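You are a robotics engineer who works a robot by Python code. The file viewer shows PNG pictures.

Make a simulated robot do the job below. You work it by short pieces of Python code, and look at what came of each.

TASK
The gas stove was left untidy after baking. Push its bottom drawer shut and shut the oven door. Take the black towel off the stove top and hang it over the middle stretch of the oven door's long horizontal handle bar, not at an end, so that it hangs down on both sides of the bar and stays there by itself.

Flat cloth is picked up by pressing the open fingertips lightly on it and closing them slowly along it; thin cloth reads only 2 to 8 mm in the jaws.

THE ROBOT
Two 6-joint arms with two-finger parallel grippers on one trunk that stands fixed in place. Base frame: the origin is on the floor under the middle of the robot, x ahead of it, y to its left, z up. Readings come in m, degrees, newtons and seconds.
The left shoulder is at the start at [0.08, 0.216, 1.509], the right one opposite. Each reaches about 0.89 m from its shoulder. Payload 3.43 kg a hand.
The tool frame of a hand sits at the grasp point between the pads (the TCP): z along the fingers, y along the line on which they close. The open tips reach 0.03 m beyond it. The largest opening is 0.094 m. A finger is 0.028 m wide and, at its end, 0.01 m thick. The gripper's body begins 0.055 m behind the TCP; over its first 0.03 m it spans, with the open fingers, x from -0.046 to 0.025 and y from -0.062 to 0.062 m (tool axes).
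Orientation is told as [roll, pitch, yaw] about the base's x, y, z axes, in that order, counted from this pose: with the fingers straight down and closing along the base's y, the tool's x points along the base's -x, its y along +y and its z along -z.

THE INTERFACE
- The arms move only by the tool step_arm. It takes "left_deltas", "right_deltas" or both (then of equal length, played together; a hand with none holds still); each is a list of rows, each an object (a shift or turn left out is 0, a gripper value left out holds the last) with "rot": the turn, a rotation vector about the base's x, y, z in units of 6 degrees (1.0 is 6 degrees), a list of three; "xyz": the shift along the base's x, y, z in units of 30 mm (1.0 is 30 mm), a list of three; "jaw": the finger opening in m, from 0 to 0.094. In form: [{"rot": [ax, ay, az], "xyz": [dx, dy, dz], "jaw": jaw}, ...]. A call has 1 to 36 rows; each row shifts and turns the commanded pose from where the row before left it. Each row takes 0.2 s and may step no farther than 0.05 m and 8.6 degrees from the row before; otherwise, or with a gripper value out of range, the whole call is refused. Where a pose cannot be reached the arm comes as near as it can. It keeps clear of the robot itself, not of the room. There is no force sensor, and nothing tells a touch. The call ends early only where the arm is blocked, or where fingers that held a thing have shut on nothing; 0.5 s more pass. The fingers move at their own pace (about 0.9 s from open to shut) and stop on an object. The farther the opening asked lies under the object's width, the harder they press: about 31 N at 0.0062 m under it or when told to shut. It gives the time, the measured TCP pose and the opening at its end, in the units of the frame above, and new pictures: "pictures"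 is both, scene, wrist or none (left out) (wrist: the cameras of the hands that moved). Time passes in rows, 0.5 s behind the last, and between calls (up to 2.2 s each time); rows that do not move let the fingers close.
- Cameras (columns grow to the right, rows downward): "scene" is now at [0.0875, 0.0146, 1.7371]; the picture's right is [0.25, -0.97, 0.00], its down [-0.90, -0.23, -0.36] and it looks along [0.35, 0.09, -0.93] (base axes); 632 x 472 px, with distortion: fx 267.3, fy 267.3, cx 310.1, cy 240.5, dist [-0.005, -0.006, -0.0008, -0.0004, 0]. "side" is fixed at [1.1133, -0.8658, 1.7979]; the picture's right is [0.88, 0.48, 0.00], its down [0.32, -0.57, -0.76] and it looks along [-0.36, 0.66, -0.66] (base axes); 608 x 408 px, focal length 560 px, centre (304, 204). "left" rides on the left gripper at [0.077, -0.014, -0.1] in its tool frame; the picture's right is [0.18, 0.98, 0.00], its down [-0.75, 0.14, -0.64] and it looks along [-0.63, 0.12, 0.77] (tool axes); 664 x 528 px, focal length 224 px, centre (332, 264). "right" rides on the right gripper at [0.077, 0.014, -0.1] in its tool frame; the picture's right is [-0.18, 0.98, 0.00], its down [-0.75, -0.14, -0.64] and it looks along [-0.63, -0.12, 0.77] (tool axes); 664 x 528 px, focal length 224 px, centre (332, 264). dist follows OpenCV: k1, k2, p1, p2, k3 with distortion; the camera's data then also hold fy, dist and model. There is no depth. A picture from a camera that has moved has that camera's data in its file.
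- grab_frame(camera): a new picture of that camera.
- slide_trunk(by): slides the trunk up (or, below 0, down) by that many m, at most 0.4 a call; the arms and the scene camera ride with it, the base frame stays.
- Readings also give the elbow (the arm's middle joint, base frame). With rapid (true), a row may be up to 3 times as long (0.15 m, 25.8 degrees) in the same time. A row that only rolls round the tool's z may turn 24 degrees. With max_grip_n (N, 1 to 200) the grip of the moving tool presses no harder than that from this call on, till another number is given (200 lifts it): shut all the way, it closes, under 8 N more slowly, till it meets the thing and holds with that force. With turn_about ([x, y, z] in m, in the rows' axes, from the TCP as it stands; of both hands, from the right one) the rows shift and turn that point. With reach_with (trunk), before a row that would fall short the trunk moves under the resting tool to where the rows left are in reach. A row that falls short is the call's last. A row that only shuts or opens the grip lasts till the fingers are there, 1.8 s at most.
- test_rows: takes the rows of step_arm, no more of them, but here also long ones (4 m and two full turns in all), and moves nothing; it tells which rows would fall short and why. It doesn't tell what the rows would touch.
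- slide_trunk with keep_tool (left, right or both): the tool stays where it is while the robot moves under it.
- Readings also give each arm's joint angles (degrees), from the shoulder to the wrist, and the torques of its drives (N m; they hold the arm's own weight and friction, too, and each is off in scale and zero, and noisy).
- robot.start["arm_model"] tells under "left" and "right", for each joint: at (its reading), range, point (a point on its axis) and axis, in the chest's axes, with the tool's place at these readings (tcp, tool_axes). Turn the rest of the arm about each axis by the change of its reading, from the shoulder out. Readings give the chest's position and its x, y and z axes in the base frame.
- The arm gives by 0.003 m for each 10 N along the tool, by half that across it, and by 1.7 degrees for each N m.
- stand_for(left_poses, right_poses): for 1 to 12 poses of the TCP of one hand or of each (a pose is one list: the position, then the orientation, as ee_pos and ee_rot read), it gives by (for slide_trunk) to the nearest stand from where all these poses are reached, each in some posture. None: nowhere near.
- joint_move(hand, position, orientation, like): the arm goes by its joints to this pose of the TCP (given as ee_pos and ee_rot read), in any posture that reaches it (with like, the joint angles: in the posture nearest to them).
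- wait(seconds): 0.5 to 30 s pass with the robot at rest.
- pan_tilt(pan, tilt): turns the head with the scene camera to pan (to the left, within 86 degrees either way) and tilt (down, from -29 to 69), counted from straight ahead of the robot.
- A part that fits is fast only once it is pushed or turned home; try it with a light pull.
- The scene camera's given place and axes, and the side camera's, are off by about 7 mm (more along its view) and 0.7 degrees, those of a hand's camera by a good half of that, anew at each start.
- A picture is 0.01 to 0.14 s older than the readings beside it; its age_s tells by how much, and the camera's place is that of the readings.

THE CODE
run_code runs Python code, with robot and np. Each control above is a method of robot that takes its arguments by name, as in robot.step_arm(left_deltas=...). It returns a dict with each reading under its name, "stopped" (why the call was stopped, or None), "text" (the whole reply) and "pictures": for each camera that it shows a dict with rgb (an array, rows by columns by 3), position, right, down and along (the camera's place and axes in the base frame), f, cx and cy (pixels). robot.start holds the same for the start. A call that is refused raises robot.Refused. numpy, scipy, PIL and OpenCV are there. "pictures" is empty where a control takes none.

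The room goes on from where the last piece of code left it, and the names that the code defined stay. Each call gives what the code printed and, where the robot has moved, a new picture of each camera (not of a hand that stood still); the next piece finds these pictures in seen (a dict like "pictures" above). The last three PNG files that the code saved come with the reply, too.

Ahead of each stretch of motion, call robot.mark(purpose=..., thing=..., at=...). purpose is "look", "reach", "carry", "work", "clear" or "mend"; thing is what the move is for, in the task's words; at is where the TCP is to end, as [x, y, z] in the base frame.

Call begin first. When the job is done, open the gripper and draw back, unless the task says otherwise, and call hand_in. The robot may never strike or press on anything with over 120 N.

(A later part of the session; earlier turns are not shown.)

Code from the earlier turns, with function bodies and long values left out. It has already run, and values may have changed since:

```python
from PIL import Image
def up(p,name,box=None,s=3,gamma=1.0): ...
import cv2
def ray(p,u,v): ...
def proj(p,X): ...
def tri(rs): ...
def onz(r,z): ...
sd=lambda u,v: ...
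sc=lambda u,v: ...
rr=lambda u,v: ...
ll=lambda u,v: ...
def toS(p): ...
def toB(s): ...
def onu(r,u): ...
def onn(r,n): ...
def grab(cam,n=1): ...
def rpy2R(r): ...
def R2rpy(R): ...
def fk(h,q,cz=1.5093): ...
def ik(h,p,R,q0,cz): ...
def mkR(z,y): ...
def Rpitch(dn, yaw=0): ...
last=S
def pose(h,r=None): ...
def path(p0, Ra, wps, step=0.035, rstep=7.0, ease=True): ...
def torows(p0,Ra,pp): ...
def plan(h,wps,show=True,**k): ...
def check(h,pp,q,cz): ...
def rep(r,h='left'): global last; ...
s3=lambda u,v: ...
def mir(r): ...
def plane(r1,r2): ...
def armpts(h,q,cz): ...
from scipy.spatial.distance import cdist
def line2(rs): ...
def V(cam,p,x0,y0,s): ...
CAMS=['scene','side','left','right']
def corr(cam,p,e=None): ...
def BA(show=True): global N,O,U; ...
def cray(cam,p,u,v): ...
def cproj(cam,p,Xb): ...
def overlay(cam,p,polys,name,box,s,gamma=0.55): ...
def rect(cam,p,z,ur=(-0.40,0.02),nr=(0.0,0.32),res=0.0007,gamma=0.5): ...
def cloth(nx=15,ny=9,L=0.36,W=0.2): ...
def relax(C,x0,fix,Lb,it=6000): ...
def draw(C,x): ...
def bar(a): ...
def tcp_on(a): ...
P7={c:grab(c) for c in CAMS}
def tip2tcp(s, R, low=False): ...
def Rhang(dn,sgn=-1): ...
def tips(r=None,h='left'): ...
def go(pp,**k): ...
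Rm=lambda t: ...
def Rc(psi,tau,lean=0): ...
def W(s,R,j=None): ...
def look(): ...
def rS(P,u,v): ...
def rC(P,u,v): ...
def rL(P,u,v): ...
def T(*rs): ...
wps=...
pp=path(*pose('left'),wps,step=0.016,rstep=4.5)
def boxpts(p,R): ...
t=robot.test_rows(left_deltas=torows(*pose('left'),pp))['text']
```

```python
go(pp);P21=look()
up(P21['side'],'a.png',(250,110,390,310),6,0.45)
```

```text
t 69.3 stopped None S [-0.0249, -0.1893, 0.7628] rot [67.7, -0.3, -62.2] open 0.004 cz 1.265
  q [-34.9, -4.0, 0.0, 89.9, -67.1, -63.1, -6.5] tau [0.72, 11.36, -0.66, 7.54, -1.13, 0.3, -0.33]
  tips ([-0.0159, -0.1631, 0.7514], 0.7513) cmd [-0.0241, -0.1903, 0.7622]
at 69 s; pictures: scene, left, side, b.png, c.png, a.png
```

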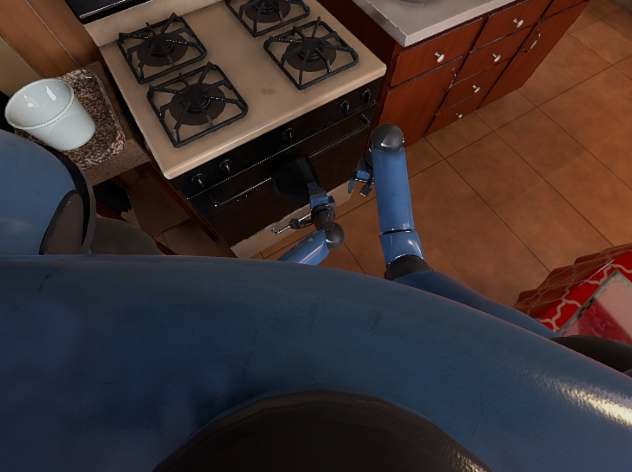

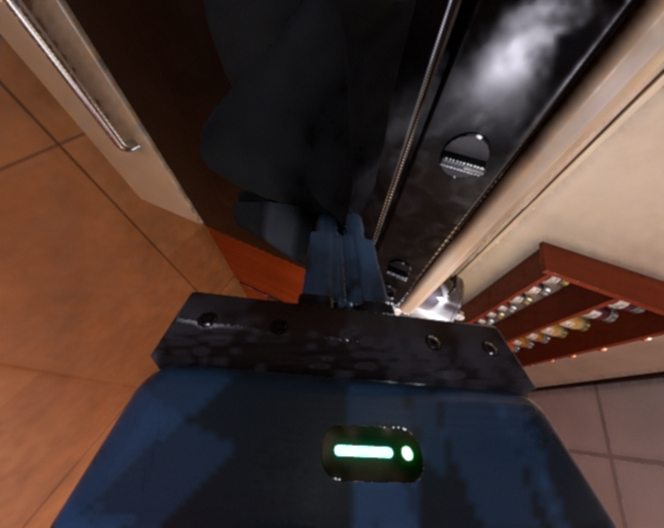

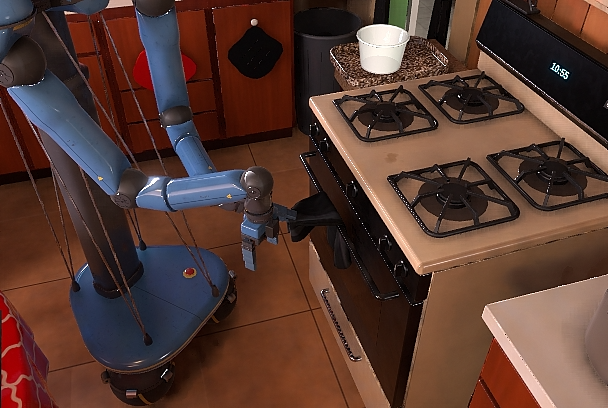

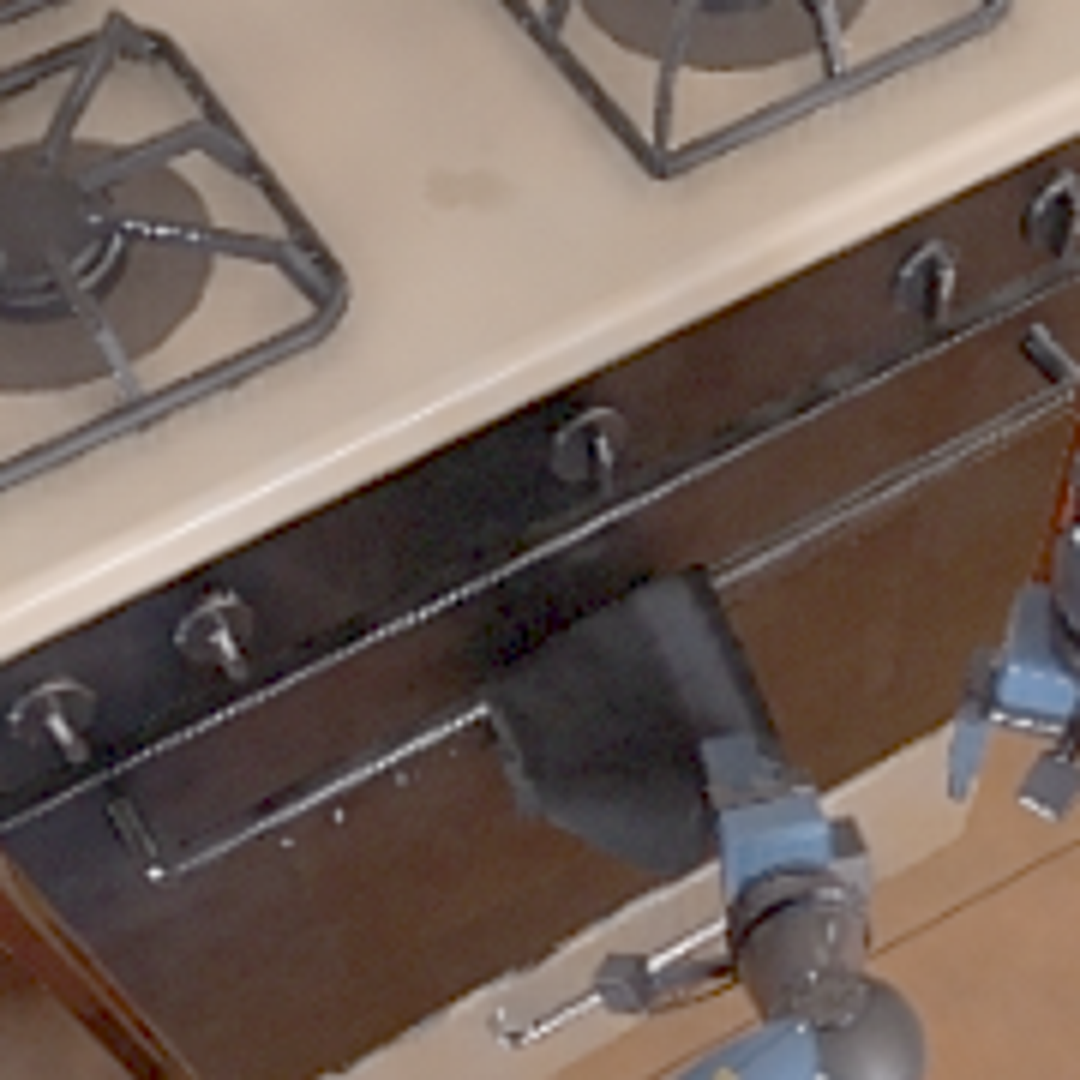

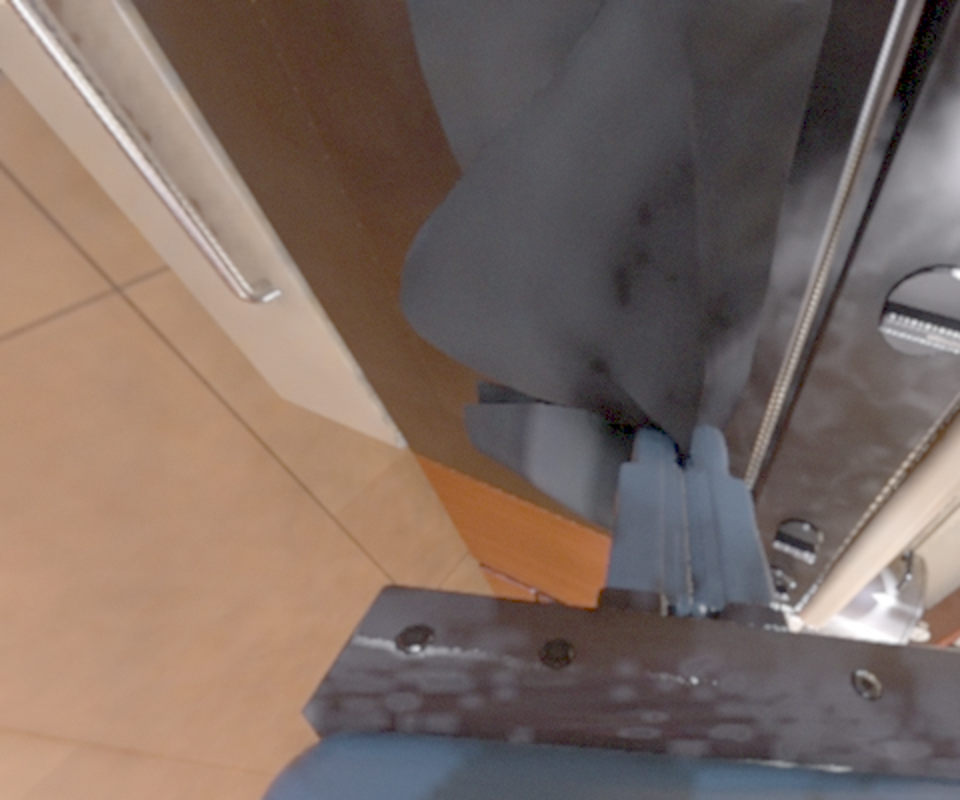

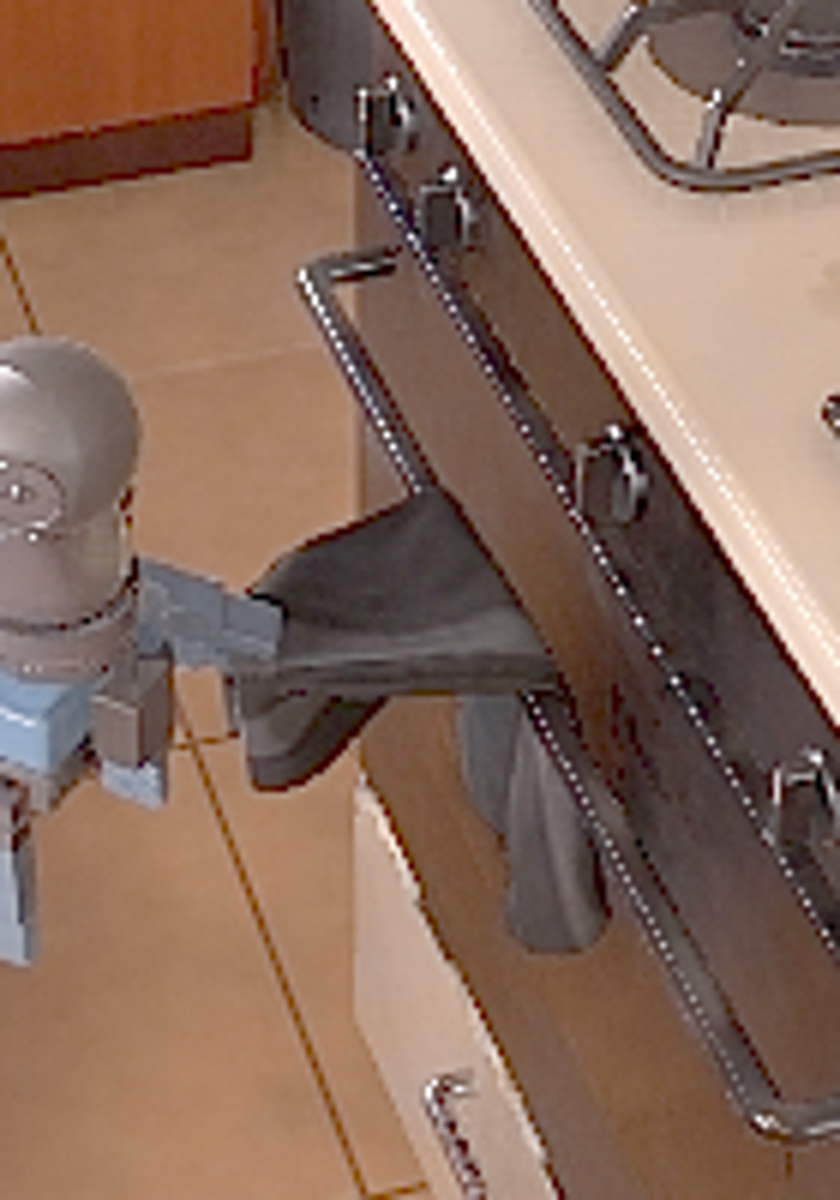

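```python
P=P21
print('on bar',onn(rC(P,490,708),-0.051),onn(rC(P,715,583),-0.051))
print('inner end',onn(cray('side',P['side'],250+560/6,110+952/6),-0.035))
wps=[W((-0.016,-0.159,0.708),Rc(-107,69)),W((-0.018,-0.136,0.67),Rc(-103,70)),W((-0.02,-0.106,0.648),Rc(-100,70))]
pp=path(*pose('left'),wps,step=0.016,rstep=4.5)
g=np.array([cdist(boxpts(p,R),boxpts(*pose('right'))).min() for p,R,j in pp]);print(g)
check('left',pp[::3],last['left_joint angles'],1.265)
t=robot.test_rows(left_deltas=torows(*pose('left'),pp))['text'];print(t)
if 'every row' in t and g.min()>0.03:
    go(pp);P22=look()
    up(P22['side'],'a.png',(250,110,390,310),6,0.45)
```

```text
on bar [-0.104 -0.051  0.728] [ 0.047 -0.051  0.734]
inner end [ 0.046 -0.035  0.564]
[0.05  0.056 0.055 0.055 0.056 0.057 0.058 0.059 0.061]
[-0.025 -0.189  0.755] [-35.  -4.   0.  88. -68. -63.  -5.] 0.0 elb [-0.394 -0.415  0.901] wr [-0.085 -0.369  0.832]
[-0.024 -0.183  0.709] [-35.   0.   0.  74. -74. -62.   7.] 0.0 elb [-0.369 -0.411  0.903] wr [-0.077 -0.367  0.781]
[-0.024 -0.154  0.671] [-31.   7.   0.  58. -80. -60.  18.] 0.0 elb [-0.33 -0.4   0.91] wr [-0.064 -0.343  0.741]
every row is in reach
t 73.1 stopped None S [-0.0259, -0.1335, 0.6577] rot [70.5, 0.2, -53.4] open 0.004 cz 1.265
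  q [-28.5, 10.8, 0.0, 49.4, -83.9, -59.4, 23.6] tau [0.13, 14.59, -0.75, 6.11, -1.02, -0.66, -0.3]
  tips ([-0.021, -0.1056, 0.6477], 0.6476) cmd [-0.0249, -0.1338, 0.6583]
at 73 s; pictures: scene, left, side, b.png, c.png, a.png
```

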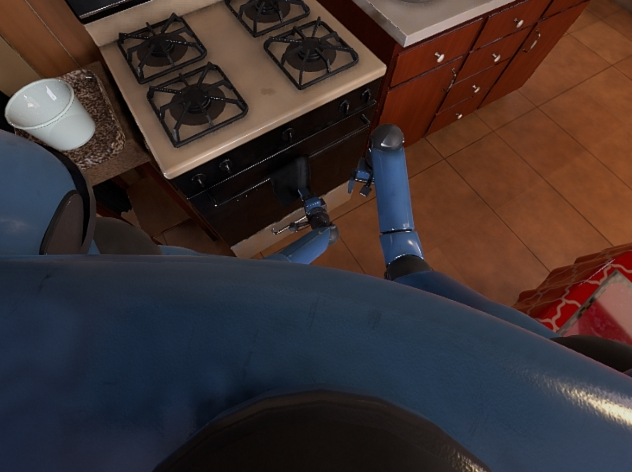

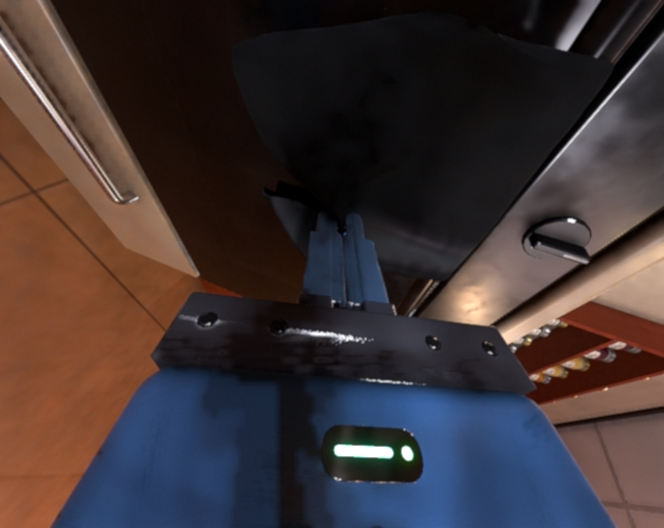

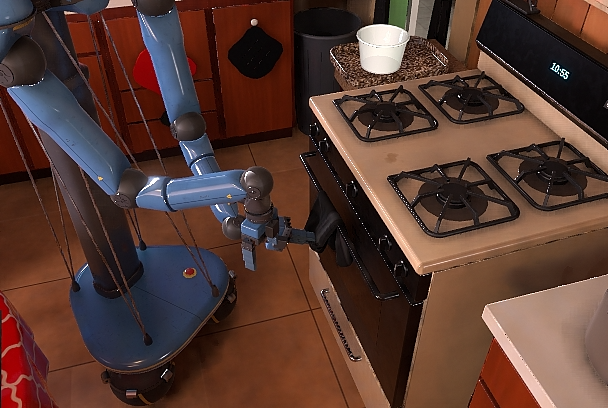

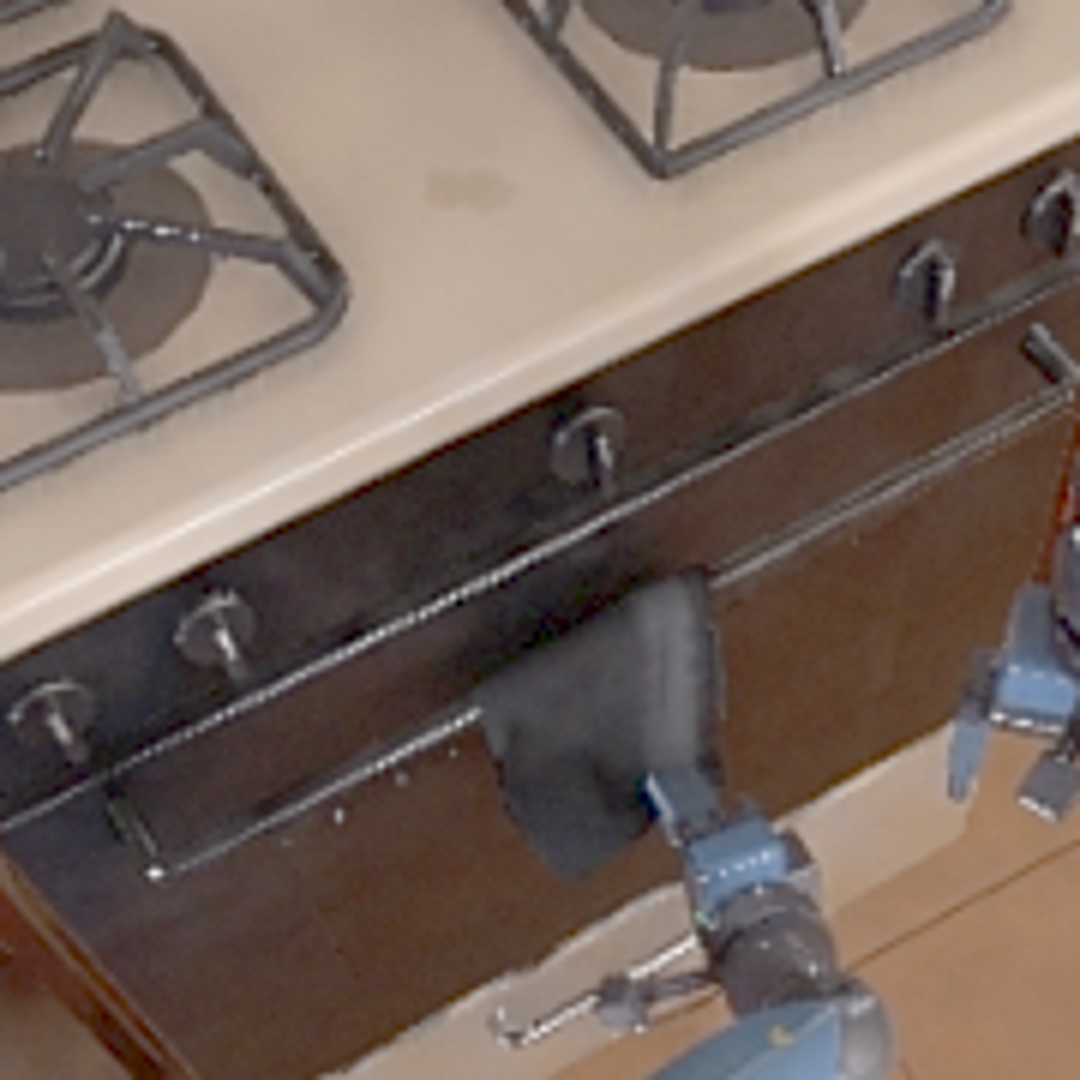

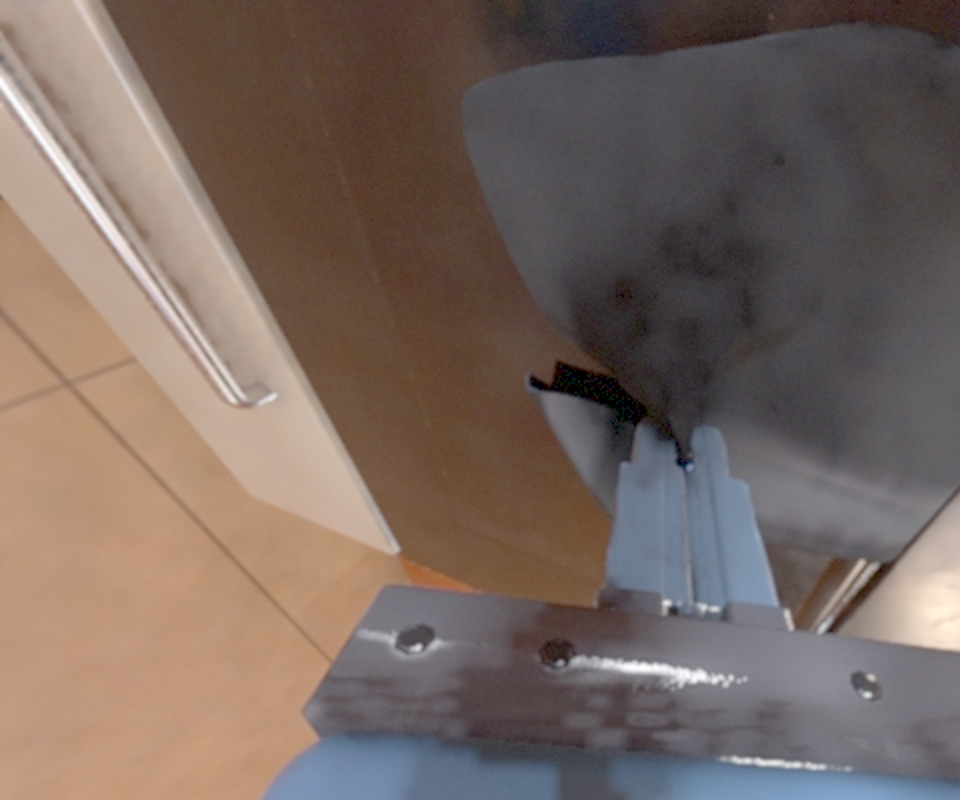

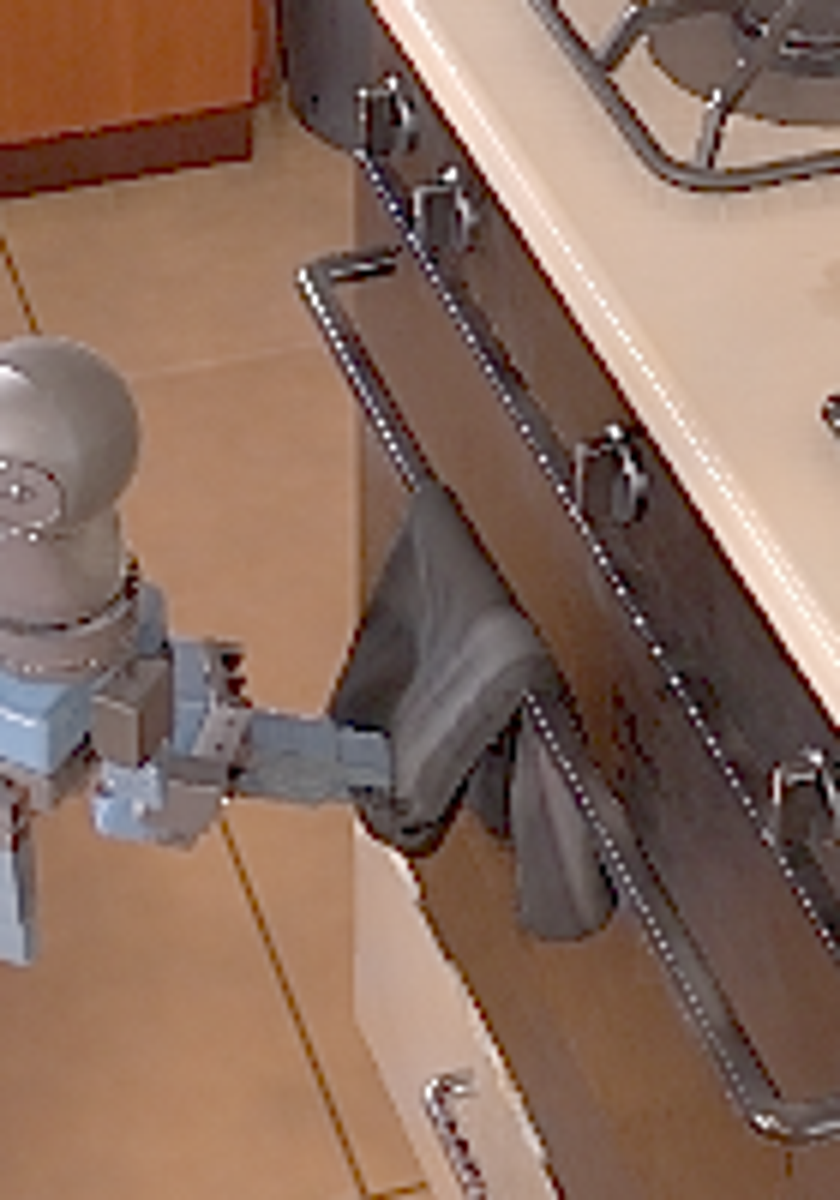

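```python
Re=Rc(-100,68)
wps=[W((-0.024,-0.125,0.636),Re,0.05),W((-0.055,-0.225,0.635),Rc(-102,62),0.094)]
pp=path(*pose('left'),wps,step=0.018,rstep=4.5)
pp=[(p,R,0.05 if i<3 else 0.094) for i,(p,R,j) in enumerate(pp)]
g=np.array([cdist(boxpts(p,R),boxpts(*pose('right'))).min() for p,R,j in pp]);print(g)
check('left',pp[-1:],last['left_joint angles'],1.265)
rows=[{'jaw':0.04}]+torows(*pose('left'),pp)
t=robot.test_rows(left_deltas=rows)['text'];print(t)
if 'every row' in t and g.min()>0.03:
    robot.mark(purpose='clear',thing='black towel',at=pp[-1][0].tolist())
    rep(robot.step_arm(left_deltas=rows));P23=look()
    up(P23['side'],'a.png',(250,110,390,310),6,0.45)
```

```text
[0.062 0.062 0.066 0.069 0.074 0.08  0.086 0.091]
[-0.061 -0.251  0.649] [-45.  -1.   0.  68. -67. -71.  16.] 0.0 elb [-0.376 -0.418  0.902] wr [-0.098 -0.428  0.745]
every row is in reach
t 76.4 stopped None S [-0.0595, -0.2513, 0.6495] rot [62.0, -0.2, -55.3] open 0.094 cz 1.265
  q [-45.7, -0.7, 0.0, 68.1, -66.7, -71.4, 16.5] tau [0.63, 11.65, -0.66, 5.75, -1.21, -0.37, -0.28]
at 76 s; pictures: scene, left, side, b.png, c.png, a.png
```

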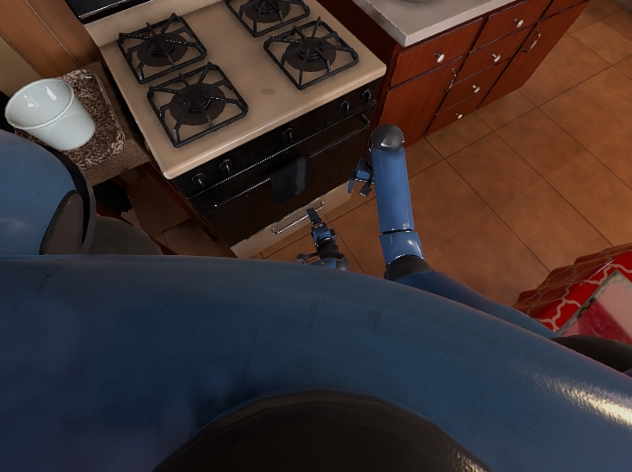

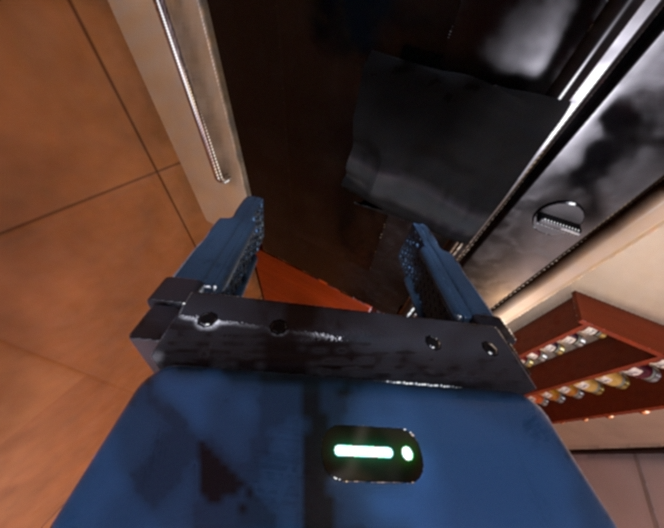

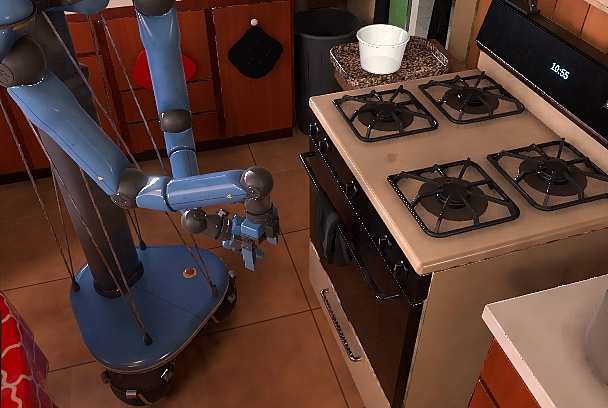

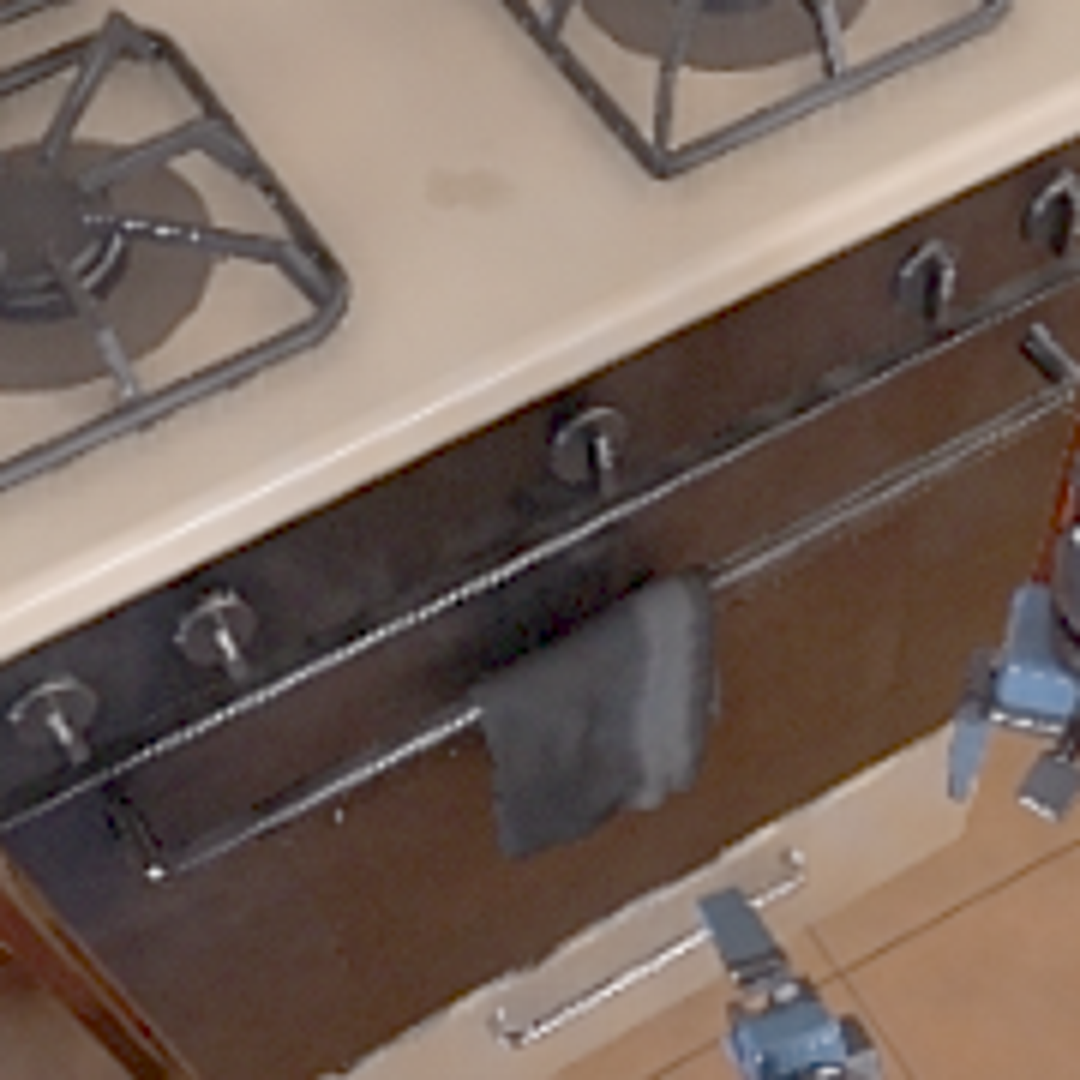

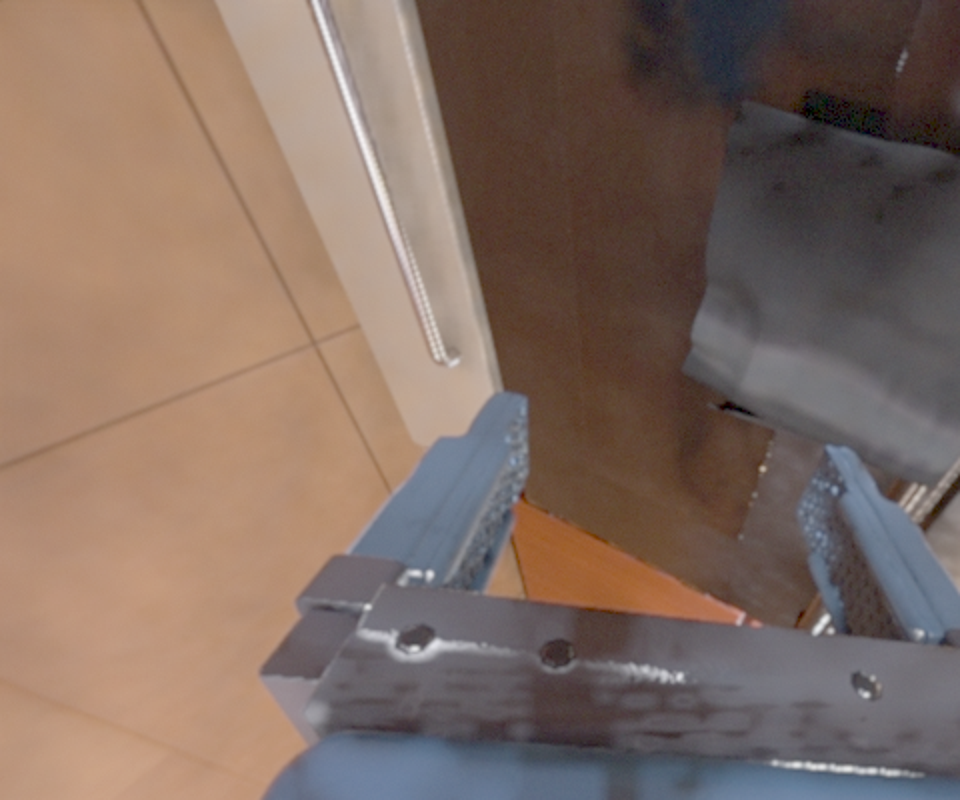

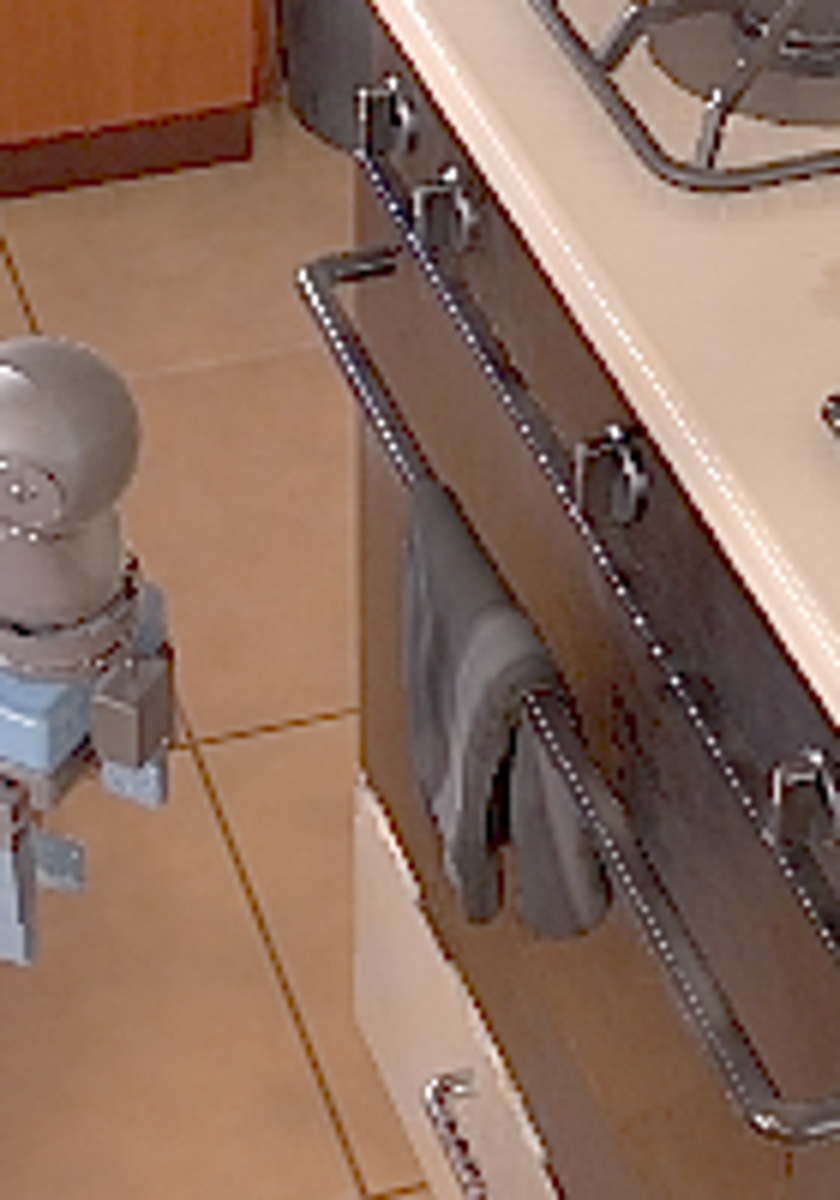

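```python
rep(robot.wait(seconds=4.0));P24={c:grab(c) for c in CAMS}
P=P24
print('front flap corner',end=' ');T(rC(P,510,857),rL(P,745,102))
print('on bar',onn(rC(P,482,712),-0.051),onn(rC(P,712,583),-0.051))
g=lambda im:(255*(im/255.)**0.5).astype(np.uint8)
Image.fromarray(cv2.resize(np.hstack([g(Q['side']['rgb'][110:380,295:430]) for Q in (P7,P23,P24)]),None,fx=4,fy=4,interpolation=cv2.INTER_CUBIC)).save('a.png')
Image.fromarray(np.hstack([g(Q['left']['rgb'][:330]) for Q in (P23,P24)])).save('b.png')
```

```text
t 81.2 stopped None S [-0.0589, -0.2528, 0.649] rot [62.0, -0.2, -55.3] open 0.094 cz 1.265
  q [-45.6, -0.6, 0.0, 68.0, -66.7, -71.4, 16.5] tau [0.6, 10.83, -0.84, 6.02, -1.22, -0.35, -0.27]
front flap corner [-0.118 -0.056  0.575] [0.0015, 0.0015]
on bar [-0.109 -0.051  0.728] [ 0.045 -0.051  0.736]
at 81 s; pictures: scene, side, a.png, b.png
```

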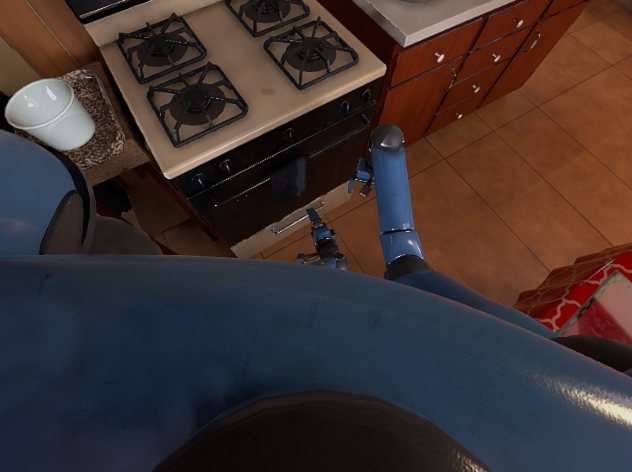

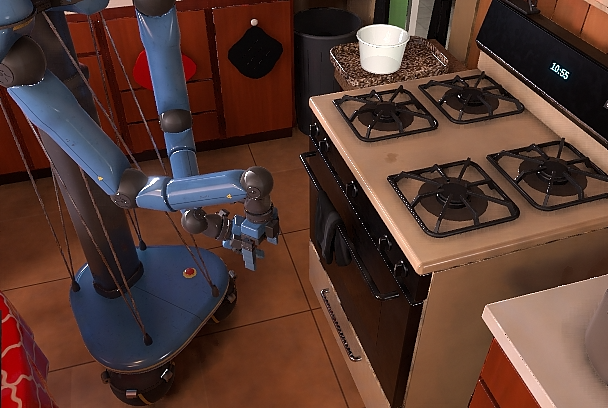

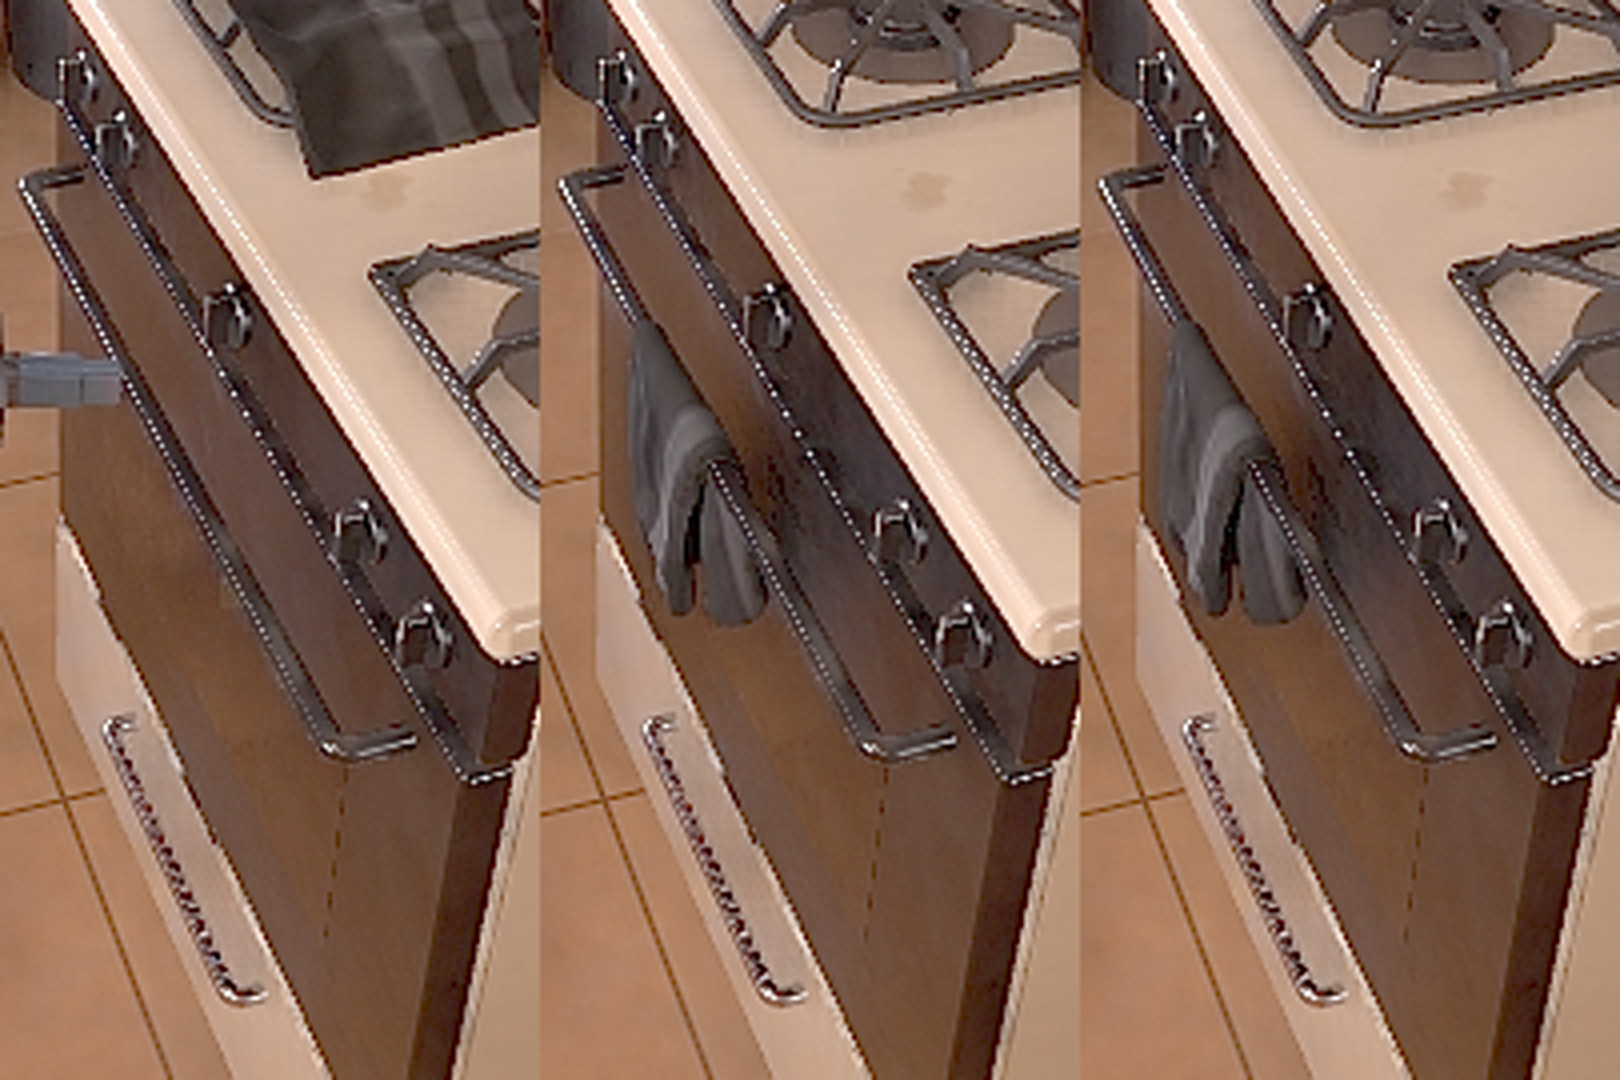

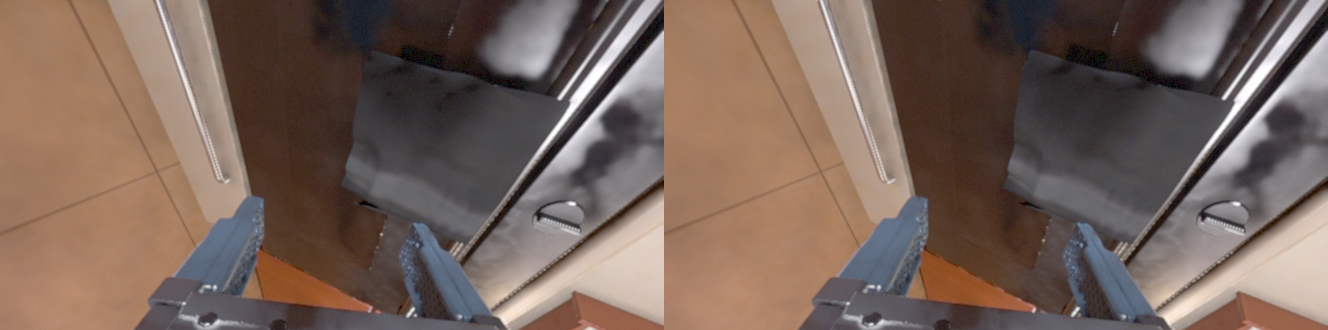

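Request:
hand_in()

```text
Handed in.
```

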